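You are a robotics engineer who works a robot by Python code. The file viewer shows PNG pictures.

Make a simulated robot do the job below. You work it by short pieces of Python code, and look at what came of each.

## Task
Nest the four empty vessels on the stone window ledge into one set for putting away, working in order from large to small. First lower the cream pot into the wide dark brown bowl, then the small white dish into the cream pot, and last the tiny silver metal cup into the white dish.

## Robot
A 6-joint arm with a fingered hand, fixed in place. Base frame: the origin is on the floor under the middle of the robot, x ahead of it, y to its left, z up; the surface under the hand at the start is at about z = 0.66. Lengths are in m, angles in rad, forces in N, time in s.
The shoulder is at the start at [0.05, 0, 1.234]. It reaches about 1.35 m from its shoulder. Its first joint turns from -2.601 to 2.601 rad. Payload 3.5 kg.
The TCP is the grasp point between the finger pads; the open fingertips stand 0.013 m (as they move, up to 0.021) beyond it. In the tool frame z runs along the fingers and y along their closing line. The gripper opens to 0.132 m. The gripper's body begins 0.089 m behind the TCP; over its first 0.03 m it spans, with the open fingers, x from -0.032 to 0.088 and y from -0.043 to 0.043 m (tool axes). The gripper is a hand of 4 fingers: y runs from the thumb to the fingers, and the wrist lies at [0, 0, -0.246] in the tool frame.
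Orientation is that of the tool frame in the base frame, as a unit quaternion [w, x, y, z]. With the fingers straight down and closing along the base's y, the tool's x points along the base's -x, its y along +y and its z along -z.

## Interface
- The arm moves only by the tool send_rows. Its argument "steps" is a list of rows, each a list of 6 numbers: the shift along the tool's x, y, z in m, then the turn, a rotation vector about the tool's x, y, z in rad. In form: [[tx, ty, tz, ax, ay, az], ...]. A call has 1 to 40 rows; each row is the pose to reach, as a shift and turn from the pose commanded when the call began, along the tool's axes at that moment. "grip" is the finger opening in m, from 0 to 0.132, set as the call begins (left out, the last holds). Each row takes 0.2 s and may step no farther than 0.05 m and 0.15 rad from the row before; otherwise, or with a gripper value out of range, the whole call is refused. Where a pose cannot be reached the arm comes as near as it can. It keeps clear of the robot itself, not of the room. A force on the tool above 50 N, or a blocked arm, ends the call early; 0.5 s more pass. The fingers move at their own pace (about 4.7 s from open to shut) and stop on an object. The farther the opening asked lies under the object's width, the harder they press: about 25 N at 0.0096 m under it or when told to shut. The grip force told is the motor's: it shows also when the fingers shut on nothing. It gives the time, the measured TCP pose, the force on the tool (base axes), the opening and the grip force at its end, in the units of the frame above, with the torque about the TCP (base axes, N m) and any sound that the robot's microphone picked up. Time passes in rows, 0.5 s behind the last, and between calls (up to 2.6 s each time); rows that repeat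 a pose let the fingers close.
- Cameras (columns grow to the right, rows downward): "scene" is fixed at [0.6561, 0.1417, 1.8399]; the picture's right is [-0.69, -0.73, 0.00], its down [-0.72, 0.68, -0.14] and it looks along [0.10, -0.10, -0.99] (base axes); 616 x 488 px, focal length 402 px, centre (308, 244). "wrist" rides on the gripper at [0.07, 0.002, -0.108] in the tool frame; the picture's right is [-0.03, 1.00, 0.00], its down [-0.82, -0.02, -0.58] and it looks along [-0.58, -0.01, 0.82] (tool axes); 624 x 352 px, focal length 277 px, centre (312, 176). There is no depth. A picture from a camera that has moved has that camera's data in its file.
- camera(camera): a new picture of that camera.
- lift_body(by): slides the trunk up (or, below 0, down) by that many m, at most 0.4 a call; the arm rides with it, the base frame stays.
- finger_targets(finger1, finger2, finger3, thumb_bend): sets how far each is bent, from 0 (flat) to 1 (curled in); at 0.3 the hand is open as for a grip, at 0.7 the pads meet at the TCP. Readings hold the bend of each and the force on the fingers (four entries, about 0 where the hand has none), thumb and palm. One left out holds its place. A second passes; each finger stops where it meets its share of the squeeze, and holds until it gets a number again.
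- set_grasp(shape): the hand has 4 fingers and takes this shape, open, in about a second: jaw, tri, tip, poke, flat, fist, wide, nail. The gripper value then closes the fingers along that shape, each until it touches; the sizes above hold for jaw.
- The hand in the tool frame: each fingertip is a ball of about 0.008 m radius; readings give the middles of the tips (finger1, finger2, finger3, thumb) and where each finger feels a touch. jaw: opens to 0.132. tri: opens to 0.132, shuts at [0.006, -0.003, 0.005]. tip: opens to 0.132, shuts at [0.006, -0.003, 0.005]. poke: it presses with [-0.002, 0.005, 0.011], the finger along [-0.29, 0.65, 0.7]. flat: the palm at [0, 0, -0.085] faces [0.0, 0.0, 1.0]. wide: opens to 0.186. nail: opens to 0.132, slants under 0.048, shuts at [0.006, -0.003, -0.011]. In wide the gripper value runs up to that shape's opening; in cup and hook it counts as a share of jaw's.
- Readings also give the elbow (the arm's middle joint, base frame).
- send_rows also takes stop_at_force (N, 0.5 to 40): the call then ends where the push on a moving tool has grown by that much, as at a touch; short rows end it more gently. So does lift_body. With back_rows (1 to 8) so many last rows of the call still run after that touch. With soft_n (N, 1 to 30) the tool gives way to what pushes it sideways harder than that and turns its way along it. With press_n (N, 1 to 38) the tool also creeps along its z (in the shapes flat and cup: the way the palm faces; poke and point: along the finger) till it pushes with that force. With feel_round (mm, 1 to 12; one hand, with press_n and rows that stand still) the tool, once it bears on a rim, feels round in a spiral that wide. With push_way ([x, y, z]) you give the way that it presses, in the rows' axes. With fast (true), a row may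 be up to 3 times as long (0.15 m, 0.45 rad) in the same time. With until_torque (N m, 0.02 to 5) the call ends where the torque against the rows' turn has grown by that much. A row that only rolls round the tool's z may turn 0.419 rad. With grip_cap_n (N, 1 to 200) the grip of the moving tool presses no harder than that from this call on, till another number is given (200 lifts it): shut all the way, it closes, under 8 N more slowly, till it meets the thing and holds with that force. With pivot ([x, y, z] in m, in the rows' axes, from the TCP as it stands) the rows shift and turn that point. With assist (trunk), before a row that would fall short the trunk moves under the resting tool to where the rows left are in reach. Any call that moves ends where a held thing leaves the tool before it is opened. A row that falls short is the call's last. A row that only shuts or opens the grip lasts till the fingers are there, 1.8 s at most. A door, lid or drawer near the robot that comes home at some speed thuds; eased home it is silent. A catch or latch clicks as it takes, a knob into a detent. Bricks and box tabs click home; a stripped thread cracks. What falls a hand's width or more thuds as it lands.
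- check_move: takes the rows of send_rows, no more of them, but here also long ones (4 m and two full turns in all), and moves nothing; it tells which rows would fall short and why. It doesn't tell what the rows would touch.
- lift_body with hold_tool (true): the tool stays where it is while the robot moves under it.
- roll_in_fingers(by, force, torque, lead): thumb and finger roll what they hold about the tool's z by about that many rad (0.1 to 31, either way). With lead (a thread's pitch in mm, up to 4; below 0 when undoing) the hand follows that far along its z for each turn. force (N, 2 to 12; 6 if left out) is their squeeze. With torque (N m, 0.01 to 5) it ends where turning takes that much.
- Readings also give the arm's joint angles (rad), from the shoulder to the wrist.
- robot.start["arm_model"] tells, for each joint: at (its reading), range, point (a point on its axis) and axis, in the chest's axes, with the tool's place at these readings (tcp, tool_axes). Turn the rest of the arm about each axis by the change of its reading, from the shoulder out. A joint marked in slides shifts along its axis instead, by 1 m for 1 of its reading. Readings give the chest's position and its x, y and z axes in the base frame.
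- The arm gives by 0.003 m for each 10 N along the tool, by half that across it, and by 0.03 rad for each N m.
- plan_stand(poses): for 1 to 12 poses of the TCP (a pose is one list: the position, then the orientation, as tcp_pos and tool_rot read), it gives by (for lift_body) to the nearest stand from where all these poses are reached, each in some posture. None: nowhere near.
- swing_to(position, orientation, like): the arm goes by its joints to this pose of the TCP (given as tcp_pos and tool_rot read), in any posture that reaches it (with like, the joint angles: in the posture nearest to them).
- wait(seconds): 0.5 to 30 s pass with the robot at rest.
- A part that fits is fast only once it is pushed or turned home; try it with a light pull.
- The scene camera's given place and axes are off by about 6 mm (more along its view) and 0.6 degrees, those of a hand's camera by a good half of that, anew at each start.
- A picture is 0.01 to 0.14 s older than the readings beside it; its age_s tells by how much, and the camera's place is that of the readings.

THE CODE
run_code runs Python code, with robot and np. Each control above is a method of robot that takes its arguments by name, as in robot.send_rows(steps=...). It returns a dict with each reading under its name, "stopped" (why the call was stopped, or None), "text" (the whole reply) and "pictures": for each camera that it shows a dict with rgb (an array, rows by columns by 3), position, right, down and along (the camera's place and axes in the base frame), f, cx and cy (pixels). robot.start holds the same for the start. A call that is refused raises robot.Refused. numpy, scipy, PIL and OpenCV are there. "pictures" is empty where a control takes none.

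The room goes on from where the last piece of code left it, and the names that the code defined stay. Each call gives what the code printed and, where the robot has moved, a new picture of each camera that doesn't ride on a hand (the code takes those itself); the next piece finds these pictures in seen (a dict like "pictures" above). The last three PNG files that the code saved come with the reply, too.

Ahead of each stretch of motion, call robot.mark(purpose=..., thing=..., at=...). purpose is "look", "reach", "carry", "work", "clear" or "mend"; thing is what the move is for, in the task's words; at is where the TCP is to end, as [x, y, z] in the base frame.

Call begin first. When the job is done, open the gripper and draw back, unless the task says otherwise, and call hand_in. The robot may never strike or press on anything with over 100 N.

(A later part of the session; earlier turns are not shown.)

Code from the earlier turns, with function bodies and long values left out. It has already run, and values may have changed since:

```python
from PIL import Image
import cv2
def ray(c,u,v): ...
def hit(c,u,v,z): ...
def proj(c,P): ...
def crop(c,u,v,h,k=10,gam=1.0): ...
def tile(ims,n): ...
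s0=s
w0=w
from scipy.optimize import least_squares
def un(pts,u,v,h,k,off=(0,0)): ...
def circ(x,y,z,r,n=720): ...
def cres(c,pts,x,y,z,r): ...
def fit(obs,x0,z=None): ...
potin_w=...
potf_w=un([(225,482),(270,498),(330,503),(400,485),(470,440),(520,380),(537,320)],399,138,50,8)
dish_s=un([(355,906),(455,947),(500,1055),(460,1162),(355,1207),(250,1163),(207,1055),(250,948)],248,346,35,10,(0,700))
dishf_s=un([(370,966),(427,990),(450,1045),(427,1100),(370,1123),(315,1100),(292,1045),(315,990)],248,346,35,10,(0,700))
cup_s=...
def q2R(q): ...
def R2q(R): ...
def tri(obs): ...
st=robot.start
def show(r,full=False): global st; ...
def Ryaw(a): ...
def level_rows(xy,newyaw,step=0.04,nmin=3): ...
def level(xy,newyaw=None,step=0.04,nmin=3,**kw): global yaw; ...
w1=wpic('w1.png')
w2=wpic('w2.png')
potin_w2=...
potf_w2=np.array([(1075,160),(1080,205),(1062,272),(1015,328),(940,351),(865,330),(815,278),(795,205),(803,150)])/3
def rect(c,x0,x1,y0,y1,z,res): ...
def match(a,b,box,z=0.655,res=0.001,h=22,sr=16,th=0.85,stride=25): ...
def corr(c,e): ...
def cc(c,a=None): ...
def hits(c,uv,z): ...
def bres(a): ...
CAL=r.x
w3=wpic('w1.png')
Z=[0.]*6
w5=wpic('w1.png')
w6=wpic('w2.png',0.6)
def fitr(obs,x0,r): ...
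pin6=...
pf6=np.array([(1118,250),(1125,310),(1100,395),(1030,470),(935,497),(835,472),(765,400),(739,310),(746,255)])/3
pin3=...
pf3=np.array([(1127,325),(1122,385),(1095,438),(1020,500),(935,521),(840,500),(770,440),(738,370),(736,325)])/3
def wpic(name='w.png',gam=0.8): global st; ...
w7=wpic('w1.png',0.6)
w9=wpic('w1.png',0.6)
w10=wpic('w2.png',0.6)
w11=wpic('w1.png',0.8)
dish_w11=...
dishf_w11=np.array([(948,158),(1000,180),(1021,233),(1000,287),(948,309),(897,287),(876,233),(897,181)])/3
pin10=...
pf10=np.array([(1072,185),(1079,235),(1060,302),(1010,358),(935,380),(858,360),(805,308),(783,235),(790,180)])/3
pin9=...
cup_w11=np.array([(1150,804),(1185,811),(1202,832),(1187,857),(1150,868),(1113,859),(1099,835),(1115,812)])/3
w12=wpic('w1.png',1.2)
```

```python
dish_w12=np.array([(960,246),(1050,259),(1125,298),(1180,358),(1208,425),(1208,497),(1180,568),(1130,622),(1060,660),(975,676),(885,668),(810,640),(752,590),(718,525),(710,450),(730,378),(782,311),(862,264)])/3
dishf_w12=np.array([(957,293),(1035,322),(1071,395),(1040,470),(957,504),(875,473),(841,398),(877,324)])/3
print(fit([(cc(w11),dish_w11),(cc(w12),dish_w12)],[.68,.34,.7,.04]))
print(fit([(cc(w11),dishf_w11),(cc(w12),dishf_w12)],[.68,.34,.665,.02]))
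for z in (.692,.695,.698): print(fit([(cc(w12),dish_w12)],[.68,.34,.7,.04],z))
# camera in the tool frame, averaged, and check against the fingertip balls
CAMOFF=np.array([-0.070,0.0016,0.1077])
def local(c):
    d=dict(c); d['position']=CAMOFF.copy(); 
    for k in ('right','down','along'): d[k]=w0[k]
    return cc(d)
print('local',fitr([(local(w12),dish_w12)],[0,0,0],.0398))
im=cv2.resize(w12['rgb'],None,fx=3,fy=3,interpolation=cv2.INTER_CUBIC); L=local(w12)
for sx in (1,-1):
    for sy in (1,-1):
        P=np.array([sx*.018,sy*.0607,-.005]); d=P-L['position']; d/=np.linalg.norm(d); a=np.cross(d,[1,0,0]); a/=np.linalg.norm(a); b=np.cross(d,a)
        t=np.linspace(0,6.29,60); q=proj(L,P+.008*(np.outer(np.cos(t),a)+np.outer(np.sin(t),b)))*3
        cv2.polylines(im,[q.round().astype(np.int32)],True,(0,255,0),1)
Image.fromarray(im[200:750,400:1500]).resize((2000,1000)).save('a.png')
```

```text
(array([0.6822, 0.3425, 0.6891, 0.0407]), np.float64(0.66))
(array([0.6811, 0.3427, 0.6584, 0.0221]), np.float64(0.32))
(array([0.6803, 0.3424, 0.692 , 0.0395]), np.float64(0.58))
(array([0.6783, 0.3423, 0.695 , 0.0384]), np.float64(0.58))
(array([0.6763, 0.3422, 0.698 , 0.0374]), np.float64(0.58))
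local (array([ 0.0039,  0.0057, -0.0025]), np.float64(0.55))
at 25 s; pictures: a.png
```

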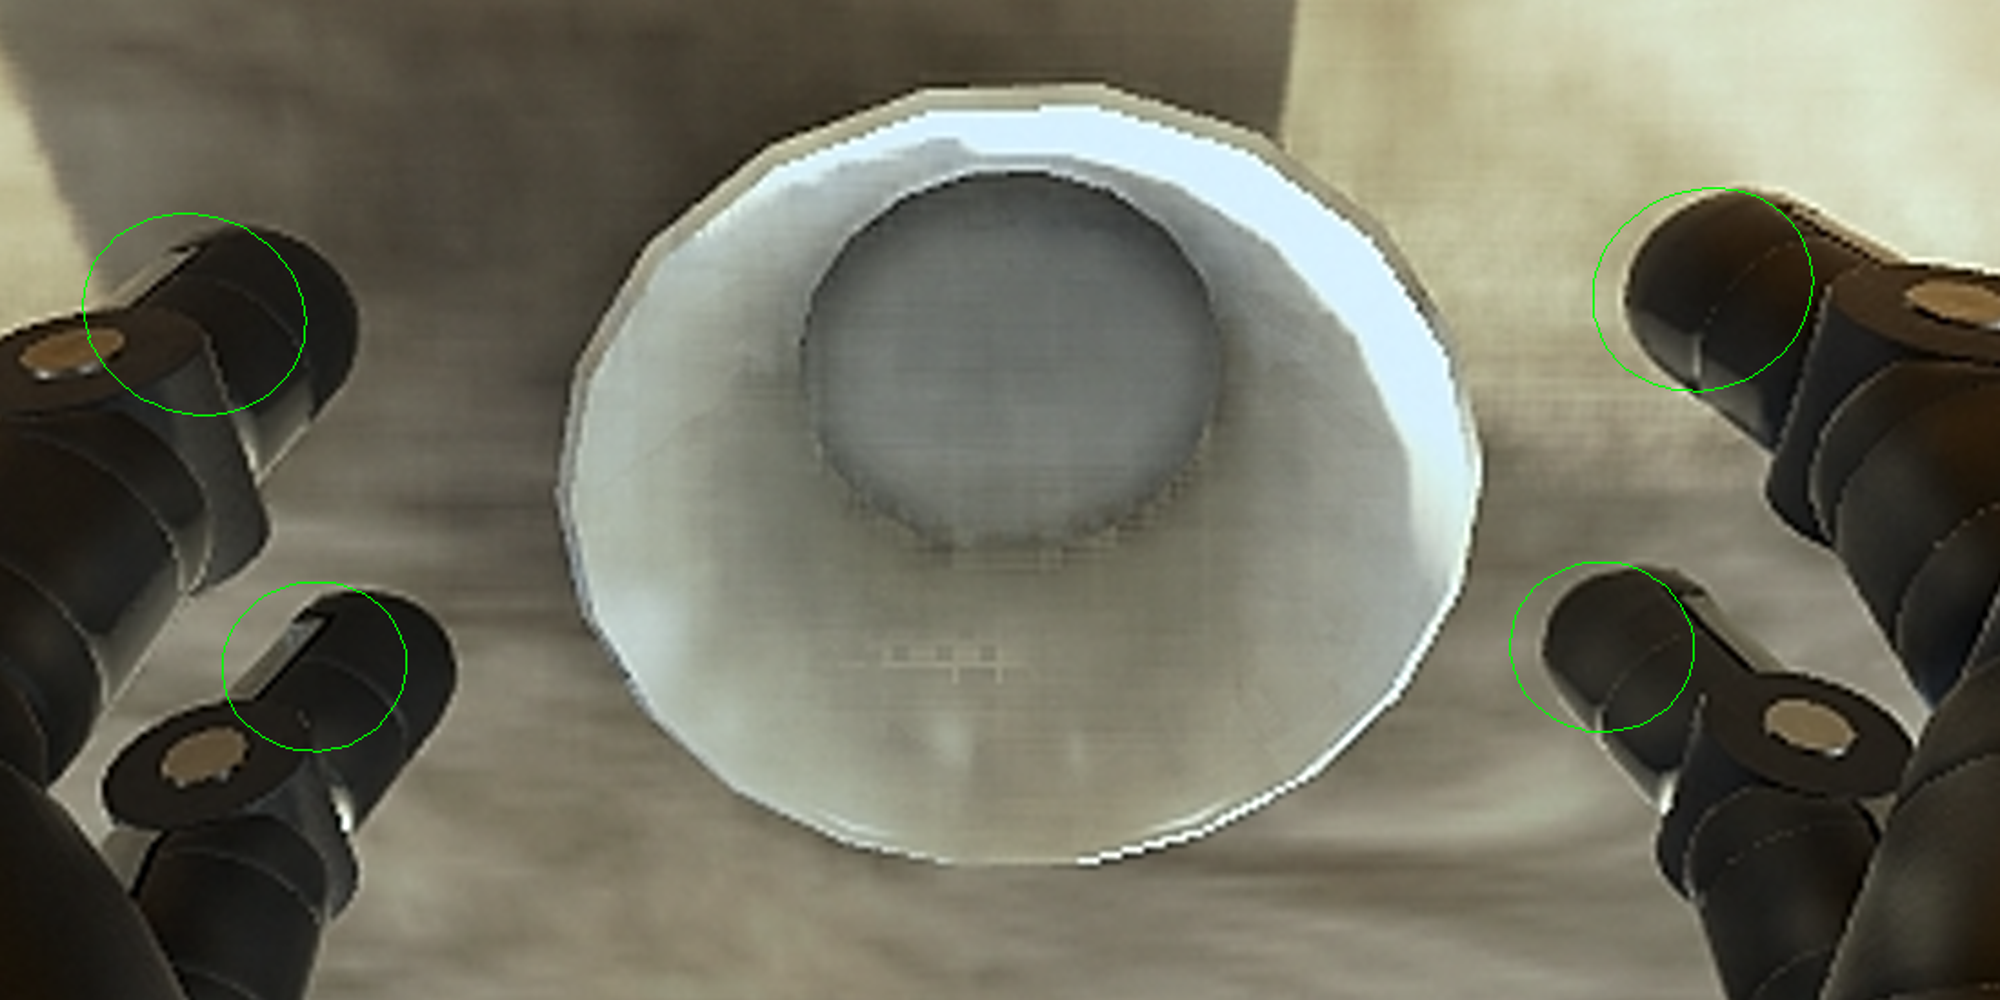

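```python
W=dict(w0=w0,w1=w1,w2=w2,w3=w3,w5=w5,w6=w6,w7=w7,w9=w9,w10=w10,w11=w11,w12=w12,s0=s0)
def fmask(uv):  # drop matches near the fingers
    u,v=uv[:,0],uv[:,1]
    return ~(((v>90)&(u>45)&(u<235))|((v>85)&(u>395)&(u<595)))
PP=[]
for a,b,box,res,th in [('w0','w1',(0.62,1.12,-0.8,0.2),.001,.85),('w1','w2',(0.62,1.12,-0.8,0.2),.001,.85),('w0','w2',(0.62,1.12,-0.8,0.2),.001,.85),('w2','w3',(0.72,1.1,-0.5,0.0),.0006,.88),('w1','w3',(0.72,1.1,-0.5,0.0),.0008,.85),
   ('w1','w10',(0.8,1.12,-0.4,0.3),.0008,.85),('w9','w10',(0.85,1.12,-0.3,0.5),.0005,.88),('w7','w6',(0.85,1.12,-0.3,0.5),.0005,.88),('w7','w10',(0.85,1.12,-0.3,0.5),.0005,.88),('w11','w12',(0.62,1.0,0.05,0.65),.0006,.88),('w11','w10',(0.85,1.1,-0.1,0.6),.001,.8),
   ('s0','w1',(0.62,1.12,-0.8,0.2),.001,.75),('s0','w0',(0.62,1.12,-0.8,0.2),.001,.75),('s0','w11',(0.62,1.12,-0.1,0.8),.001,.78),('s0','w10',(0.8,1.12,-0.3,0.5),.001,.78)]:
    A,B=cc(W[a]),cc(W[b]); m=match(A,B,box,z=0.659,res=res,th=th,stride=20)
    if len(m):
        k=fmask(m[:,2:]) & (fmask(m[:,:2]) if a!='s0' else True); m=m[k]
    print(a,b,len(m),end='; ')
    if len(m): PP.append((a,b,m))
names=[k for k in W if k!='s0']
def undist(c,uv,a):
    k1,df=(a[13],a[14]) if c['f']<350 else (a[15],a[16])
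    n=(uv-[c['cx'],c['cy']])/c['f']; n=n*(1+df+k1*(n**2).sum(1))[:,None]; return n*c['f']+[c['cx'],c['cy']]
def cam(n,a):
    c=cc(W[n],a)
    if n in names: i=names.index(n); c['position']=c['position']+a[17+3*i:20+3*i]
    return c
def bres2(a):
    o=[]
    for A,B,m in PP:
        o.append(((hits(cam(A,a),undist(W[A],m[:,:2],a),a[12])-hits(cam(B,a),undist(W[B],m[:,2:],a),a[12]))[:,:2]).ravel()/(0.0007 if A=='s0' else 0.0003))
    o.append(a[:12]/np.array([.0001]*3+[.006]*3+[.006,.006,.02]+[.01]*3)); o.append(a[13:17]/.02); o.append(a[17:]/.0007)
    return np.concatenate(o)
a0=np.r_[CAL,np.zeros(4+3*len(names))]; a0[:3]=0
r=least_squares(bres2,a0,loss='cauchy',x_scale=0.01); A2=r.x
print(); print(A2[:17].round(4),np.median(abs(r.fun))); print(np.sqrt(np.diag(np.linalg.inv(r.jac.T@r.jac)))[:17].round(4)); print(dict(zip(names,(A2[17:].reshape(-1,3)*1000).round(1).tolist())))
O=lambda n,p:(cam(n,A2),undist(W[n],p,A2))
print('dish',fit([O('w11',dish_w11),O('w12',dish_w12)],[.68,.34,.7,.04]),fit([O('w11',dishf_w11),O('w12',dishf_w12)],[.68,.34,.665,.02]))
print('pot in',fit([O('w3',pin3),O('w2',potin_w2),O('w0',potin_w)],[.81,-.32,.73,.04]),fit([O('w3',pf3),O('w2',potf_w2),O('w0',potf_w)],[.81,-.32,.67,.04]))
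print('pot in',fit([O('w10',pin10),O('w9',pin9)],[.93,.1,.75,.041]),fit([O('w10',pf10),O('w9',pf6)],[.93,.1,.69,.04]))
print('cup',fit([O('w11',cup_w11),O('s0',cup_s)],[.93,.42,.7,.023]))
```

```text
w0 w1 83; w1 w2 104; w0 w2 59; w2 w3 156; w1 w3 76; w1 w10 5; w9 w10 52; w7 w6 76; w7 w10 81; w11 w12 109; w11 w10 2; s0 w1 218; s0 w0 144; s0 w11 112; s0 w10 24; 
[-0.00e+00  0.00e+00 -0.00e+00  1.20e-03  6.50e-03 -9.00e-04  1.00e-04
  1.10e-03  1.55e-02 -9.00e-04  5.00e-03  1.38e-02  6.58e-01  1.20e-03
  8.00e-04  4.00e-04 -5.70e-03] 0.28408841925490574
[0.0001 0.0001 0.0001 0.0009 0.0008 0.0011 0.0015 0.0024 0.0183 0.002
 0.0013 0.0013 0.0005 0.0006 0.0021 0.0031 0.0155]
{'w0': [-1.0, 0.1, 0.3], 'w1': [0.8, 0.0, -0.4], 'w2': [-0.2, -0.2, -0.1], 'w3': [0.5, 0.3, -0.2], 'w5': [-0.0, -0.0, -0.0], 'w6': [0.5, -0.2, 0.4], 'w7': [-0.3, 0.3, 0.0], 'w9': [-0.4, 1.4, -0.4], 'w10': [-0.4, -0.5, -2.6], 'w11': [0.6, -0.0, 0.5], 'w12': [-0.0, -0.3, 2.1]}
dish (array([0.6808, 0.3407, 0.6909, 0.0404]), np.float64(0.57)) (array([0.6801, 0.3409, 0.6598, 0.0221]), np.float64(0.27))
pot in (array([ 0.8066, -0.3235,  0.7273,  0.0417]), np.float64(0.43)) (array([ 0.8062, -0.3235,  0.6656,  0.0398]), np.float64(0.32))
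pot in (array([0.9286, 0.0991, 0.7495, 0.0415]), np.float64(0.9)) (array([0.9318, 0.0985, 0.6837, 0.0401]), np.float64(0.43))
cup (array([0.9414, 0.4286, 0.6875, 0.0236]), np.float64(0.44))
at 25 s; pictures: none, as the robot has not moved
```

```python
CAL=A2[:13].copy()
edges={(-1,-1):[(598,380),(538,324),(582,343)],(-1,1):[(1293,365),(1358,303),(1311,324)],(1,-1):[(651,570),(598,525),(638,539)],(1,1):[(1248,558),(1303,512),(1263,527)]}
def fres(a):
    c=dict(w0); c['position']=CAMOFF.copy(); e=CAL.copy(); e[:3]=a[:3]; c=cc(c,e); o=[]
    for (sx,sy),pts in edges.items():
        P=np.array([sx*.018,sy*.0607,-.005])
        for u,v in pts:
            p,d=ray(c,u/3,v/3); d/=np.linalg.norm(d); o.append((np.linalg.norm(np.cross(P-p,d))-a[3])*1000)
    return np.r_[o,(a[3]-.008)*300]
r=least_squares(fres,[0,0,0,.008],x_scale=.001); print(r.x.round(4),r.fun.round(2))
CAL[:3]=r.x[:3]
print(local(w12)['position']-CAMOFF)
print('dish local',fitr([(local(w12),dish_w12)],[0,0,0],.0403))
print('pot local w3',fitr([(local(w3),pin3)],[0,0,0.01],.0416),'w6',fitr([(local(w6),pin6)],[0,0,0.01],.0416))
```

```text
[-0.0023  0.     -0.0006  0.0088] [-0.12 -0.1   0.26  0.13  0.28  0.47 -0.01 -0.24  0.18 -0.13 -0.36 -0.28
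  0.23]
[-0.00039325 -0.0023069   0.00055726]
dish local (array([ 0.0035,  0.002 , -0.0042]), np.float64(0.54))
pot local w3 (array([-0.0002, -0.0024,  0.0115]), np.float64(0.53)) w6 (array([-0.0058, -0.0016,  0.0075]), np.float64(1.05))
at 25 s; pictures: none, as the robot has not moved
```

```python
robot.mark(purpose='reach',thing='small white dish',at=[0.6807,0.3384,0.686])
show(robot.lift_body(by=-0.009))
show(robot.send_rows(steps=[[-0.0018,0.001,0,0,0,0]]+[[-0.0035,0.002,0,0,0,0]]*9,grip=0.052,grip_cap_n=8),True)
w13=wpic('w1.png',1.2)
```

```text
{'time': 26.1, 'stopped': None, 'tcp_pos': [0.6771, 0.3363, 0.6858], 'tool_rot': [0.001, 0.001, 1.0, 0.001], 'wrist_force': [0.2, -1.0, 0.6], 'moment': [0.0, -0.02, -0.02], 'grip_width': 0.1054, 'grasp_force': 0.0, 'finger forces': [0.0, 0.1, 0.0, 0.0, 0.1, 0.0]}
time: 28.1
tcp_pos: [0.681, 0.3383, 0.6861]
tool_rot: [0.001, 0.001, 1.0, 0.001]
wrist_force: [-0.2, 0.2, 0.6]
mean force: [-0.06, 0.09, 0.11]
moment: [-0.01, 0.01, -0.04]
grip_width: 0.0564
grasp_force: 7.9
shape: jaw
bend: [0.54, 0.55, 0.54, 0.52]
finger forces: [6.2, 5.1, 6.5, 0.1, 4.8, 0.0]
fingertips: [[0.0178, 0.0334, 0.0054], [-0.0179, 0.0324, 0.0053], [-0.018, -0.0338, 0.0051], [0.0183, -0.0385, 0.0051]]
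touch: [[0.0157, 0.0303, 0.0033], [-0.0157, 0.0281, 0.0033], [-0.0159, -0.0298, 0.0037], [0.0157, -0.0367, -0.0101]]
joint angles: [-0.492, 0.0, 0.117, 0.119, 0.0, -1.571, -1.079]
elbow: [0.5933, 0.2935, 0.9293]
joints allow a turn about the tool's z of: [4.014, -1.92]
trunk travel left (down, up): [-0.597, 0.373]
chest position: [0.0001, -0.0003, 0.9325]
chest axes: [[1.0, 0.0, 0.0], [0.0, 1.0, 0.0], [0.0, 0.0, 1.0]]
at 28 s; pictures: scene, w1.png
```

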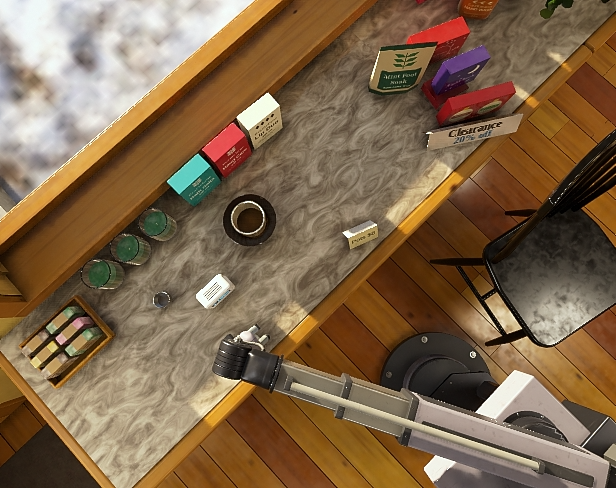

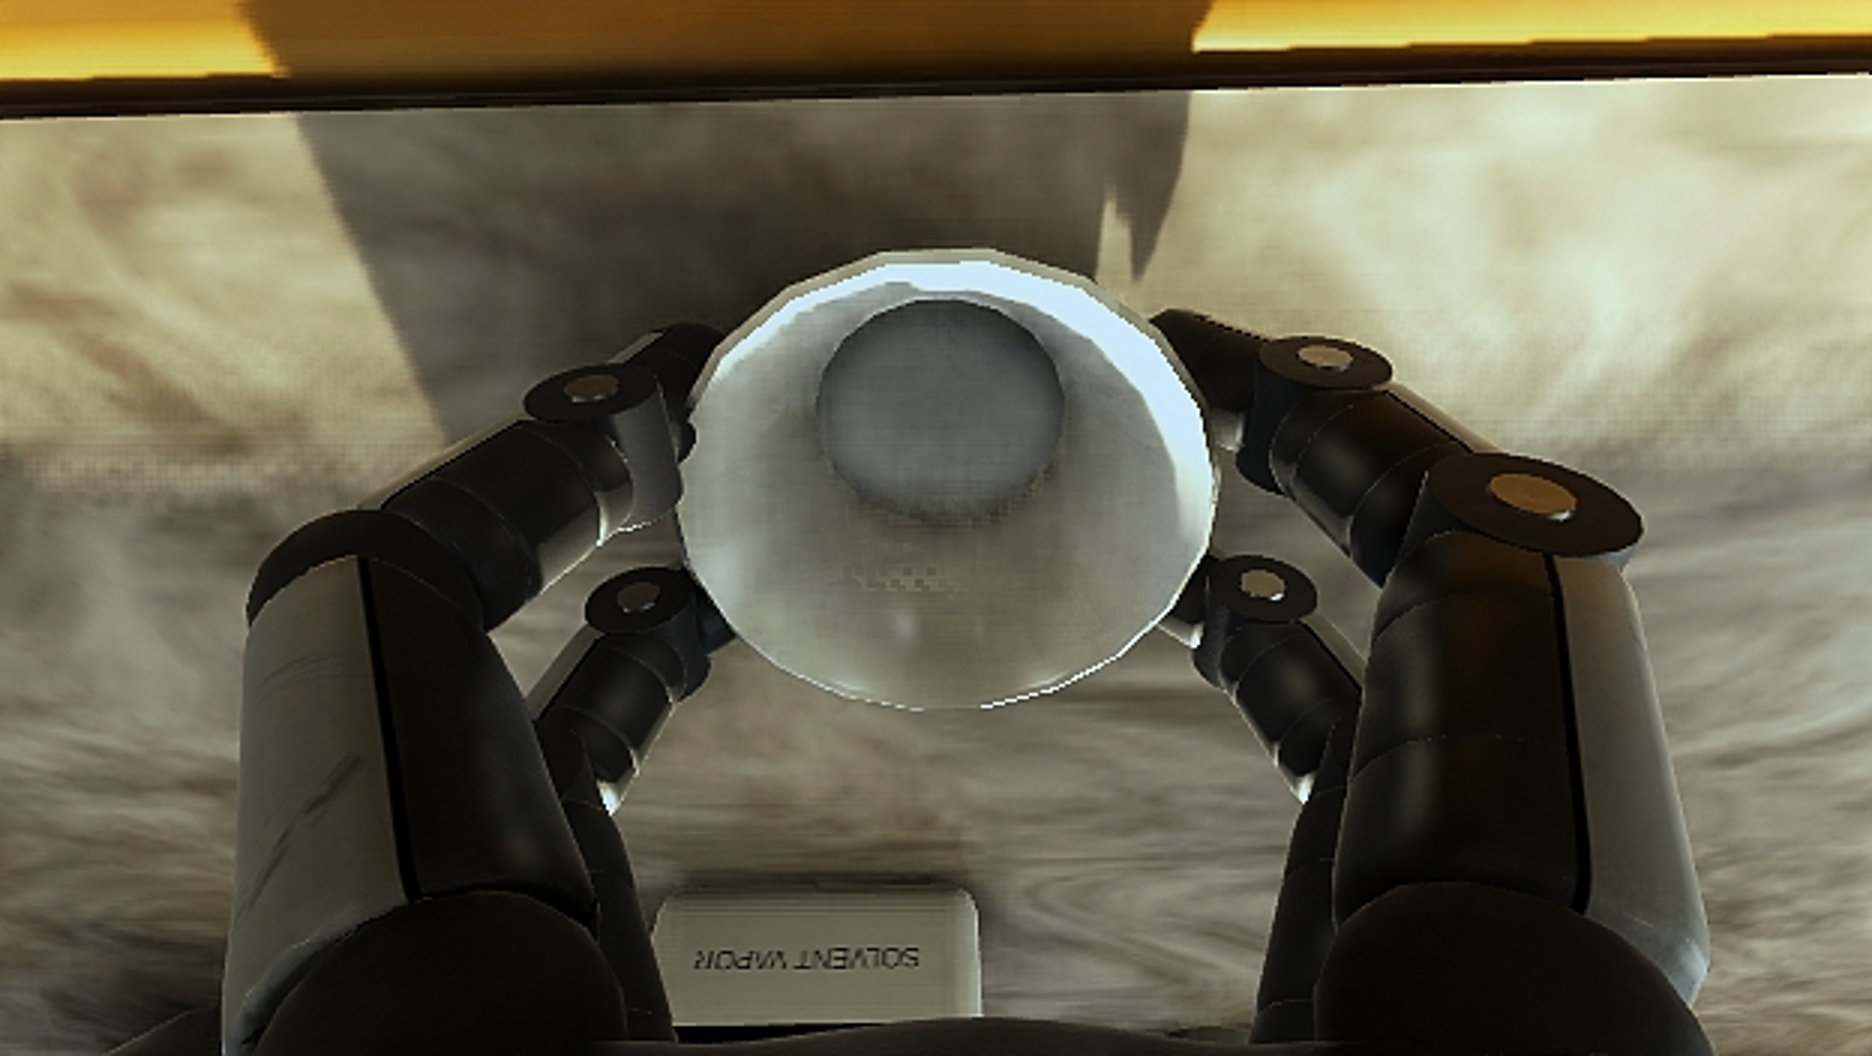

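```python
robot.mark(purpose='carry',thing='small white dish',at=[0.929,0.097,0.768])
show(robot.lift_body(by=0.12),True)
w14=wpic('w1.png',1.2)
```

```text
time: 29.8
tcp_pos: [0.6812, 0.3386, 0.808]
tool_rot: [0.001, 0.001, 1.0, 0.001]
wrist_force: [-0.2, -0.2, -0.9]
moment: [-0.01, -0.02, 0.01]
grip_width: 0.0564
grasp_force: 8.5
shape: jaw
bend: [0.54, 0.55, 0.54, 0.52]
finger forces: [6.2, 5.1, 6.4, 0.1, 4.8, 0.0]
fingertips: [[0.0178, 0.0334, 0.0054], [-0.0179, 0.0324, 0.0053], [-0.018, -0.0338, 0.0051], [0.0183, -0.0385, 0.0051]]
touch: [[0.0165, 0.0304, 0.0028], [-0.0158, 0.0283, 0.0037], [-0.0165, -0.0302, 0.003], [0.0159, -0.0369, -0.0103]]
joint angles: [-0.492, 0.0, 0.117, 0.119, 0.0, -1.571, -1.079]
elbow: [0.59, 0.2929, 1.0527]
trunk travel left (down, up): [-0.717, 0.253]
chest position: [0.0003, 0.0001, 1.0535]
chest axes: [[1.0, 0.0, 0.0001], [0.0, 1.0, 0.0002], [-0.0001, -0.0002, 1.0]]
at 30 s; pictures: scene, w1.png
```

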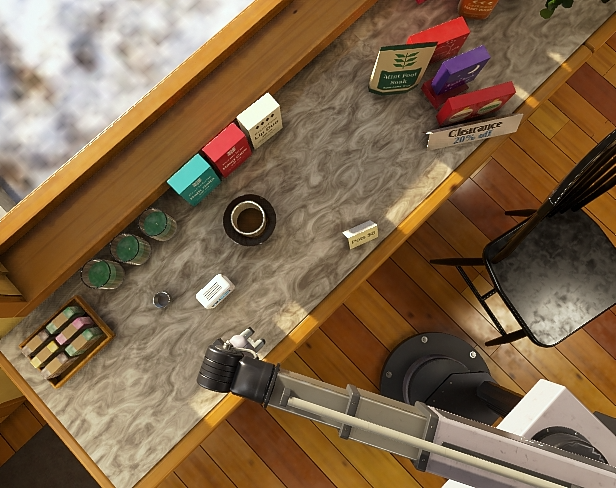

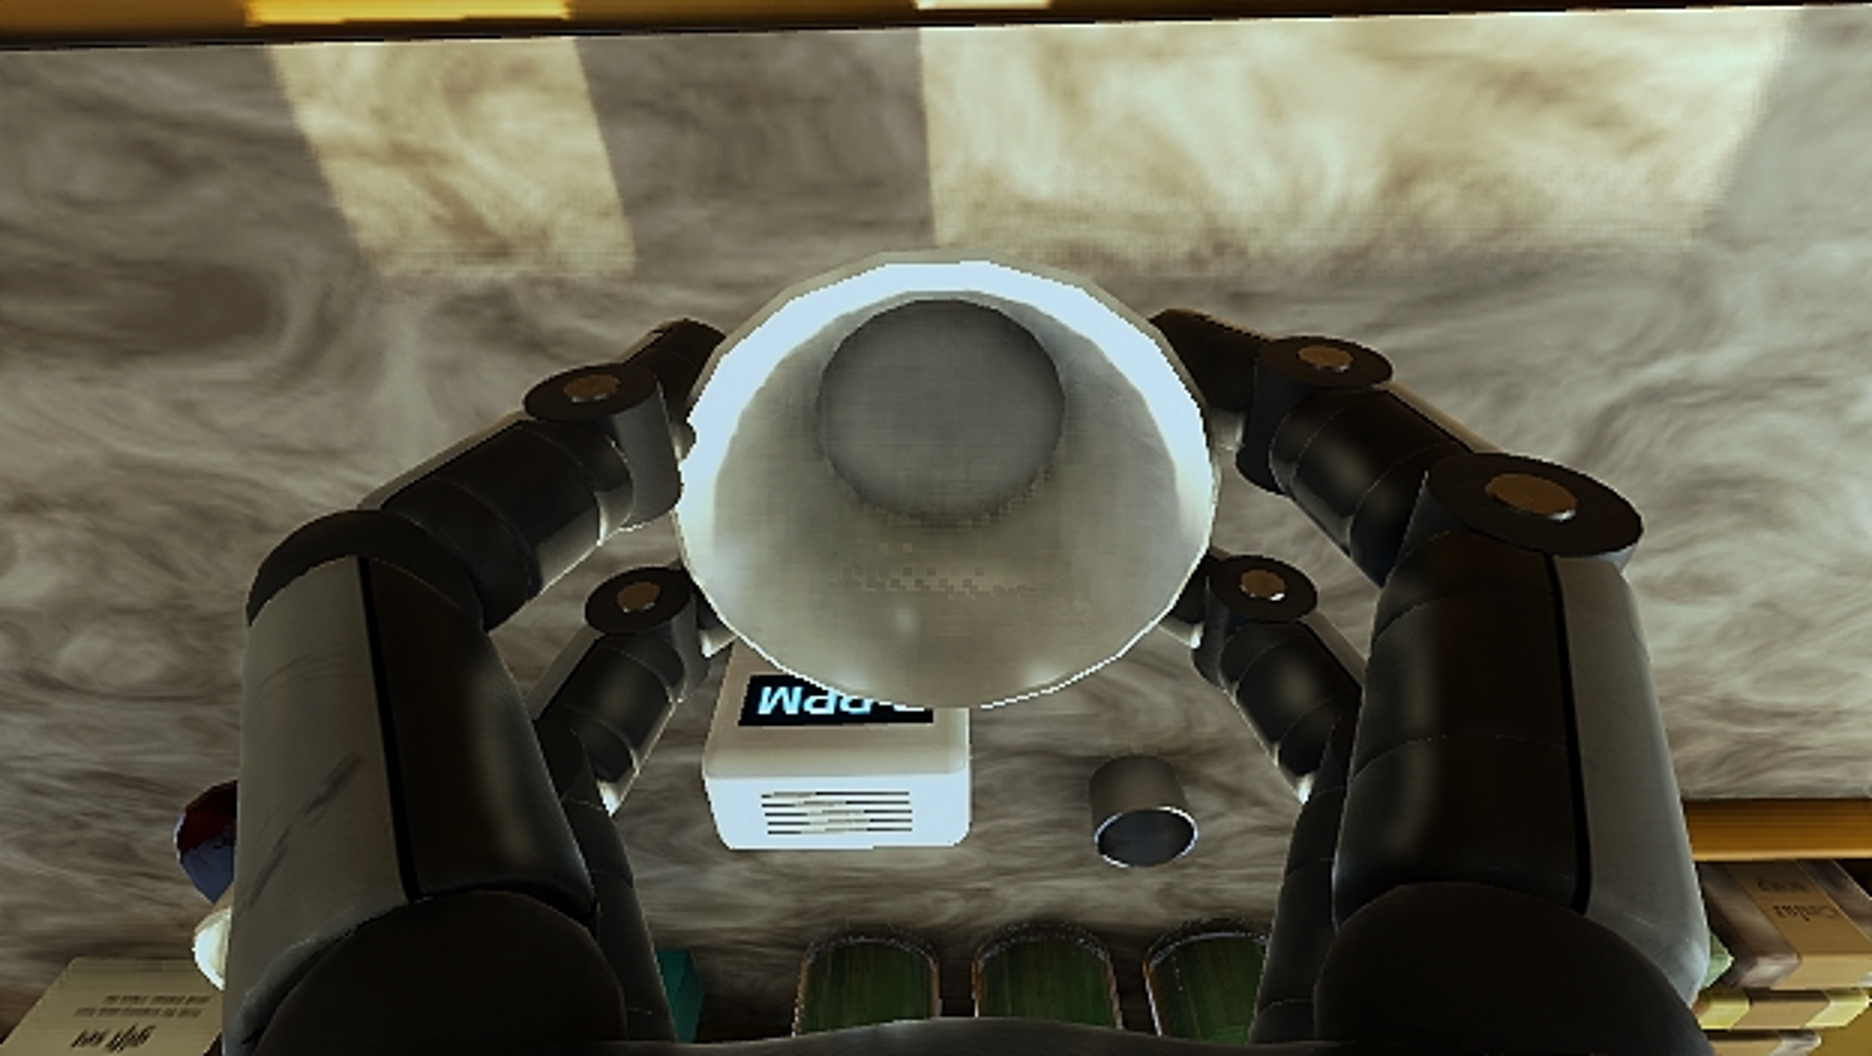

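```python
level([0.928,0.097],step=0.045)
w15=wpic('w1.png',0.9)
dish_w14=np.array([(940,249),(1040,263),(1120,303),(1180,365),(1213,437),(1214,515),(1188,592),(1135,650),(1060,691),(970,709),(875,702),(790,673),(728,625),(688,557),(698,392),(752,322),(835,269)])/3
print(fitr([(local(w14),dish_w14)],[0,0,0],.0403))
```

```text
{'time': 32.6, 'stopped': None, 'tcp_pos': [0.9272, 0.0965, 0.8063], 'tool_rot': [0.001, 0.001, 1.0, 0.001], 'wrist_force': [0.2, 0.3, -1.8], 'moment': [-0.01, 0.02, -0.01], 'grip_width': 0.0564, 'grasp_force': 8.0, 'finger forces': [6.3, 5.2, 6.4, 0.0, 4.9, 0.0]}
(array([ 0.0009, -0.0004,  0.0065]), np.float64(0.81))
at 33 s; pictures: scene, w1.png
```

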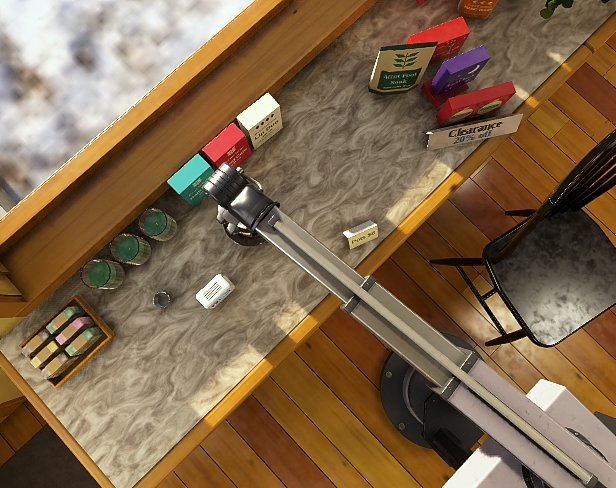

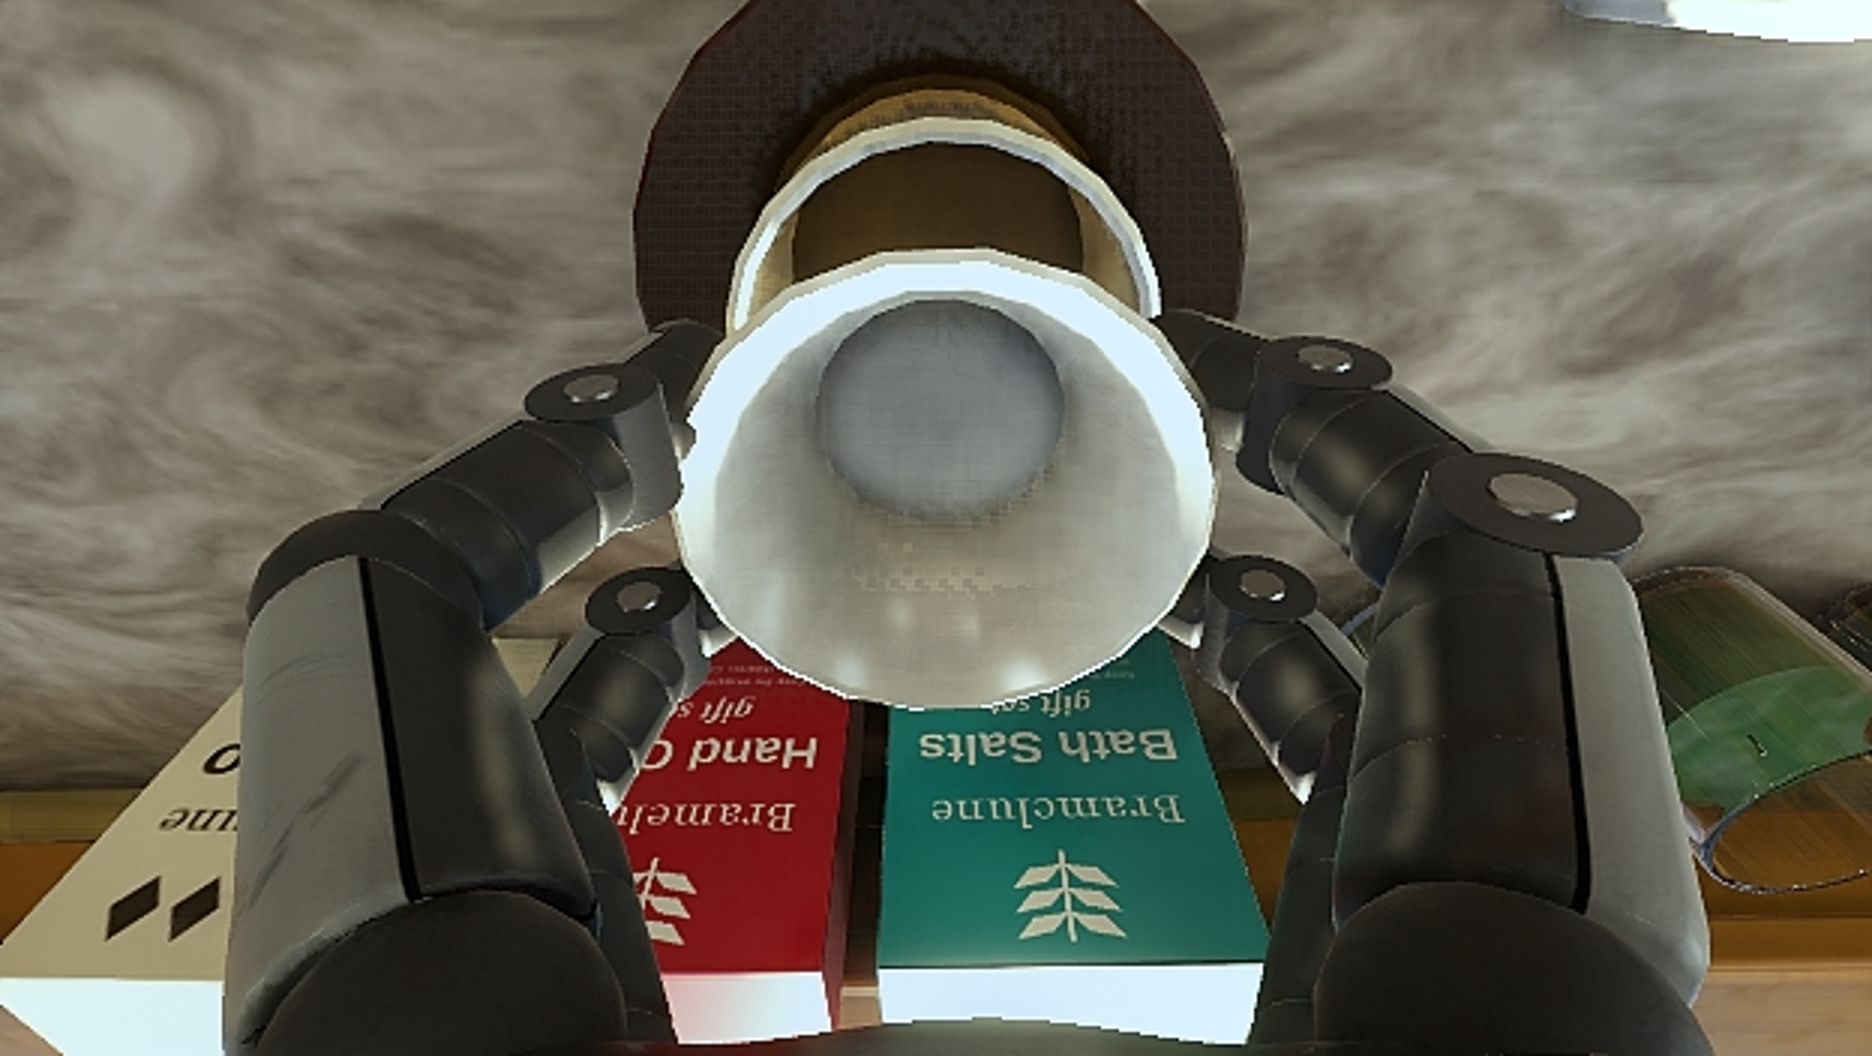

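```python
pin15=np.array([(750,305),(765,255),(800,205),(860,160),(935,141),(1005,151),(1070,190),(1115,245),(1137,300)])/3
print(fitr([(local(w15),pin15)],[0,0,-.055],.0416), fit([(local(w15),pin15)],[0,0,-.055,.0416],-0.057))
print('w10',fitr([(local(w10),pin10)],[0,0,-.055],.0416),'w9',fitr([(local(w9),pin9)],[0,0,.01],.0416))
print('floor w10',fitr([(local(w10),pf10)],[0,0,-.11],.0398),'w9',fitr([(local(w9),pf6)],[0,0,-.05],.0398))
```

```text
(array([ 0.0022, -0.0001, -0.061 ]), np.float64(0.5)) (array([ 0.0005, -0.0001, -0.057 ,  0.0406]), np.float64(0.5))
w10 (array([-0.0056, -0.0017, -0.0562]), np.float64(0.63)) w9 (array([-0.0062, -0.0018,  0.0084]), np.float64(0.95))
floor w10 (array([-0.0033, -0.0026, -0.1194]), np.float64(0.16)) w9 (array([-0.0038, -0.0023, -0.0558]), np.float64(0.59))
at 33 s; pictures: none, as the robot has not moved
```

```python
robot.mark(purpose='carry',thing='small white dish',at=[0.9275,0.0967,0.764])
show(robot.lift_body(by=-0.042,stop_at_force=2.5),True)
w16=wpic('w1.png',0.9)
```

```text
time: 35.7
tcp_pos: [0.9286, 0.0967, 0.7641]
tool_rot: [0.001, 0.001, 1.0, 0.001]
wrist_force: [0.2, 0.1, 0.4]
moment: [-0.03, -0.05, -0.01]
grip_width: 0.0563
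grasp_force: 8.3
shape: jaw
bend: [0.54, 0.55, 0.54, 0.52]
finger forces: [6.4, 5.2, 7.4, 0.1, 4.6, 0.1]
fingertips: [[0.0178, 0.0334, 0.0054], [-0.0179, 0.0324, 0.0053], [-0.018, -0.0338, 0.0051], [0.0183, -0.0385, 0.0051]]
touch: [[0.0159, 0.0297, 0.0027], [-0.017, 0.0282, 0.0032], [-0.017, -0.0298, 0.004], [0.0153, -0.0365, -0.0105]]
joint angles: [-0.11, 0.0, 0.201, 0.202, 0.0, -1.571, -1.461]
elbow: [0.8264, 0.0872, 1.0119]
trunk travel left (down, up): [-0.675, 0.295]
chest position: [0.0002, -0.0006, 1.0104]
chest axes: [[1.0, 0.0, 0.0], [0.0, 1.0, 0.0], [0.0, 0.0, 1.0]]
at 36 s; pictures: scene, w1.png
```

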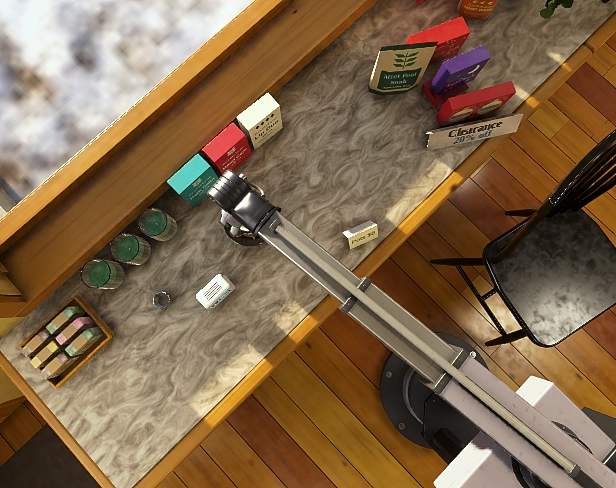

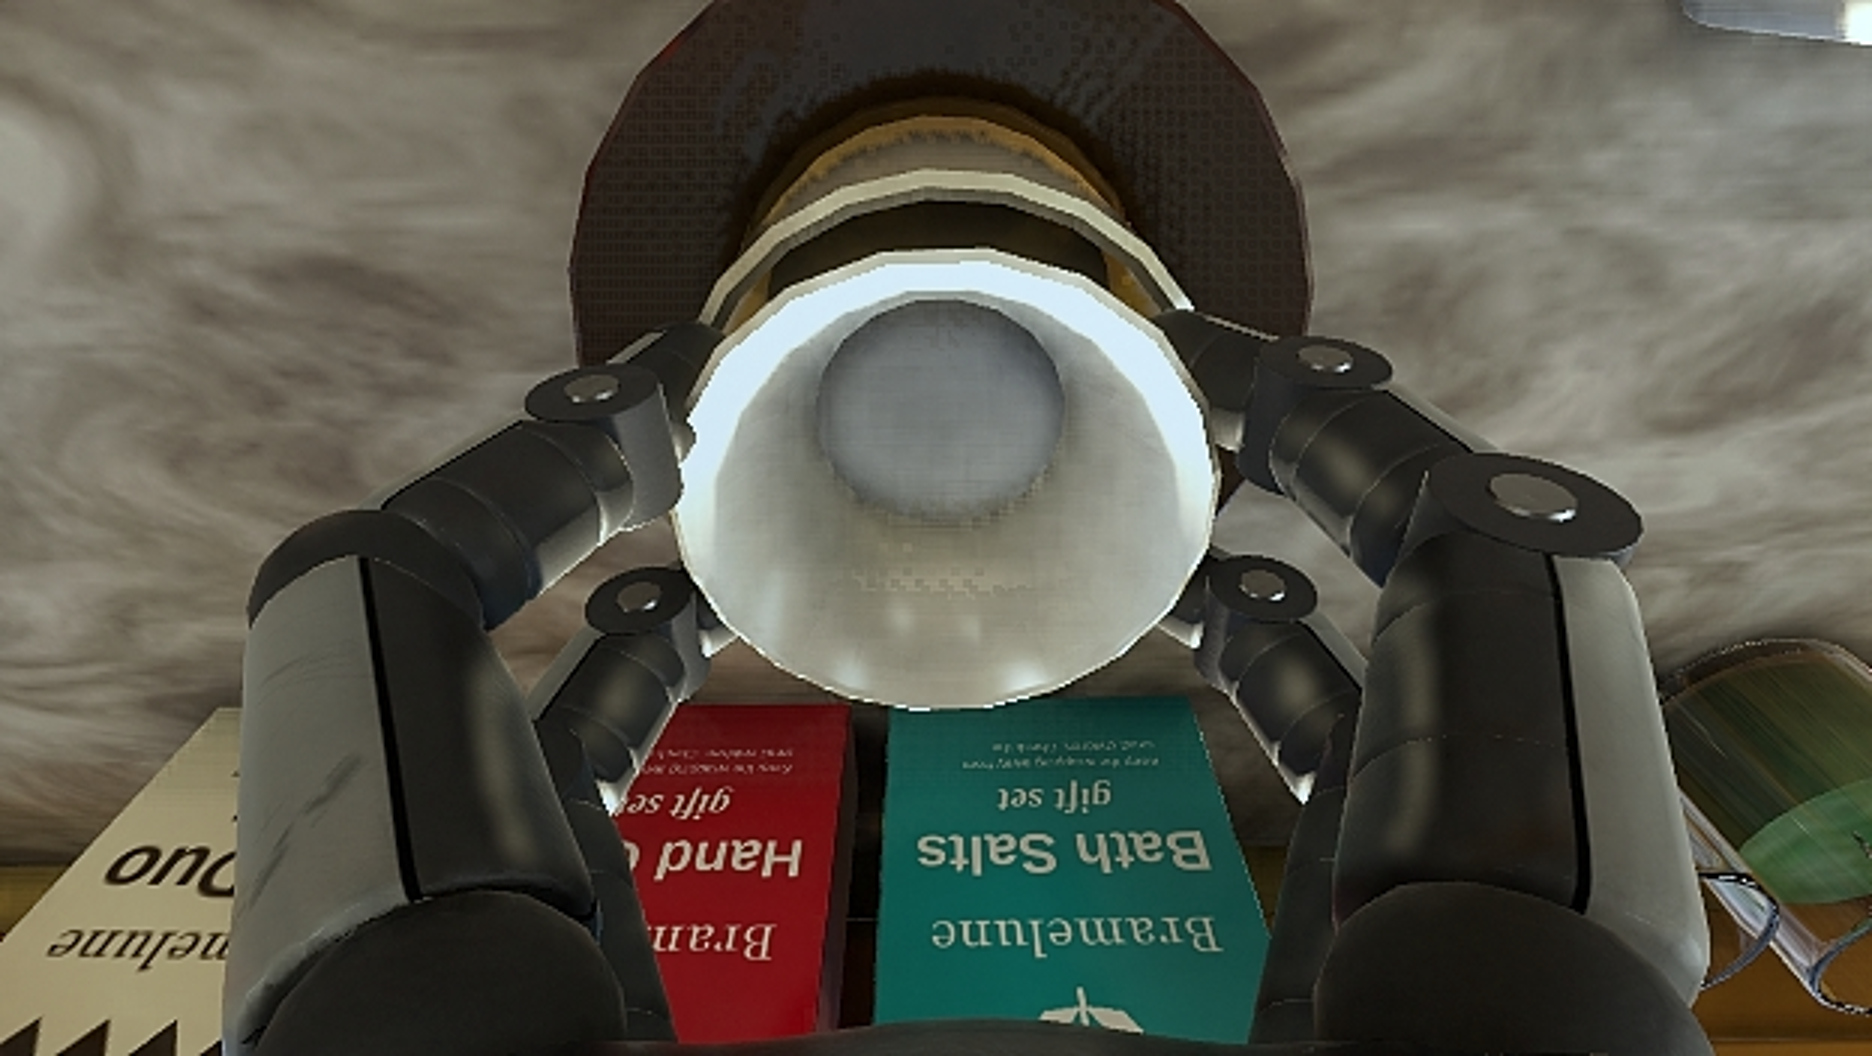

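```python
show(robot.send_rows(steps=[Z],grip=0.068),True)
w17=wpic('w1.png',0.9)
```

```text
time: 37.2
tcp_pos: [0.9282, 0.0962, 0.7633]
tool_rot: [0.001, -0.001, 1.0, 0.001]
wrist_force: [0.4, 0.7, 5.0]
mean force: [-0.37, 0.8, 4.1]
moment: [-0.01, -0.06, -0.02]
grip_width: 0.0682
grasp_force: 0.1
shape: jaw
bend: [0.49, 0.5, 0.5, 0.49]
finger forces: [0.7, 2.1, 2.3, 0.0, 0.4, 0.0]
fingertips: [[0.0185, 0.0423, 0.006], [-0.0179, 0.0428, 0.005], [-0.0179, -0.0416, 0.0055], [0.0181, -0.0417, 0.0049]]
touch: [[0.0169, 0.0381, 0.0092], [-0.018, 0.0401, 0.0117], [-0.014, -0.0433, 0.0138], [0.0148, -0.0356, 0.0054]]
joint angles: [-0.11, 0.0, 0.201, 0.202, 0.002, -1.567, -1.463]
elbow: [0.8269, 0.0852, 1.0109]
joints allow a turn about the tool's z of: [4.363, -1.396]
trunk travel left (down, up): [-0.675, 0.295]
chest position: [0.0, -0.0005, 1.0082]
chest axes: [[1.0, 0.0, 0.0002], [0.0, 1.0, 0.0], [-0.0002, 0.0, 1.0]]
at 38 s; pictures: scene, w1.png
```

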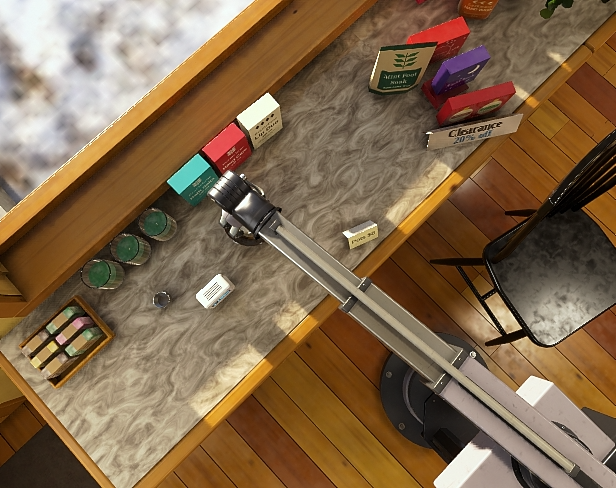

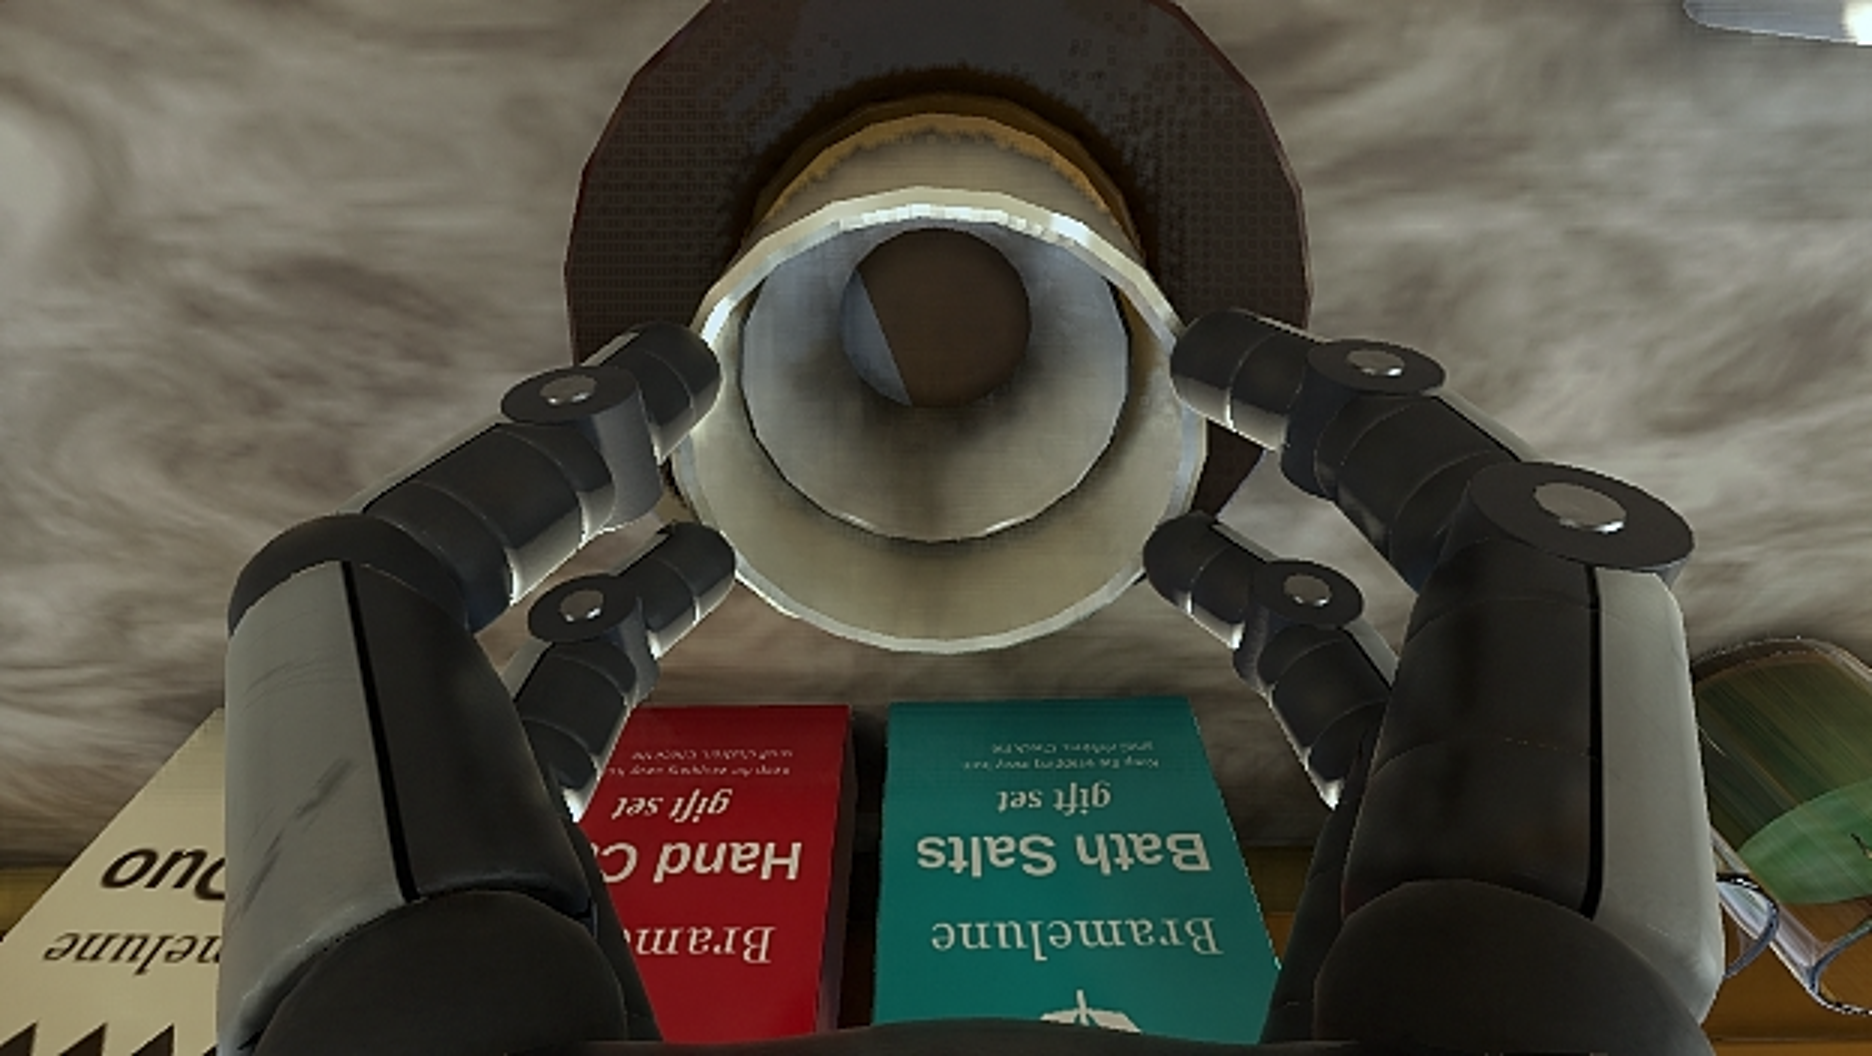

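```python
robot.mark(purpose='clear',thing='small white dish',at=[0.928,0.0965,0.80])
show(robot.lift_body(by=0.036),True)
w18=wpic('w1.png',0.7)
crop(w18,314,105,90,6,0.7).save('a.png')
d17=np.array([(1122,320),(1126,395),(1100,462),(1040,518),(975,539),(900,539),(830,516),(778,473),(748,412),(742,345)])/3
df17=np.array([(935,228),(1000,252),(1031,318),(1003,382),(935,408),(868,382),(840,318),(868,255)])/3
p17=np.array([(930,217),(1015,229),(1090,268),(1150,335),(1180,440),(1130,555),(1050,615),(940,639),(830,618),(750,560),(700,460),(730,322),(785,262),(855,229)])/3
print(fitr([(local(w17),d17)],[0,0,-.045],.0403),fitr([(local(w17),df17)],[0,0,-.075],.022),fitr([(local(w17),p17)],[0,0,-.015],.0416))
```

```text
time: 38.6
tcp_pos: [0.9271, 0.0968, 0.8003]
tool_rot: [0.0, 0.0, 1.0, 0.0]
wrist_force: [-0.8, -0.4, -0.4]
moment: [0.0, 0.02, 0.02]
grip_width: 0.0673
grasp_force: 0.0
shape: jaw
bend: [0.5, 0.5, 0.5, 0.49]
finger forces: [0.0, 0.0, 0.0, 0.1, 0.0, 0.1]
fingertips: [[0.0182, 0.0423, 0.0055], [-0.018, 0.0408, 0.0047], [-0.0179, -0.0407, 0.0051], [0.0181, -0.0417, 0.0049]]
joint angles: [-0.11, 0.0, 0.201, 0.202, 0.0, -1.571, -1.461]
elbow: [0.8264, 0.0873, 1.0446]
trunk travel left (down, up): [-0.711, 0.259]
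chest position: [-0.0002, -0.0002, 1.0466]
chest axes: [[1.0, 0.0, 0.0], [0.0, 1.0, 0.0], [0.0, 0.0, 1.0]]
(array([ 0.0064, -0.0019, -0.0509]), np.float64(0.42)) (array([ 0.0027, -0.0016, -0.0775]), np.float64(0.21)) (array([ 0.0043, -0.0016, -0.0171]), np.float64(0.52))
at 39 s; pictures: scene, w1.png, a.png
```

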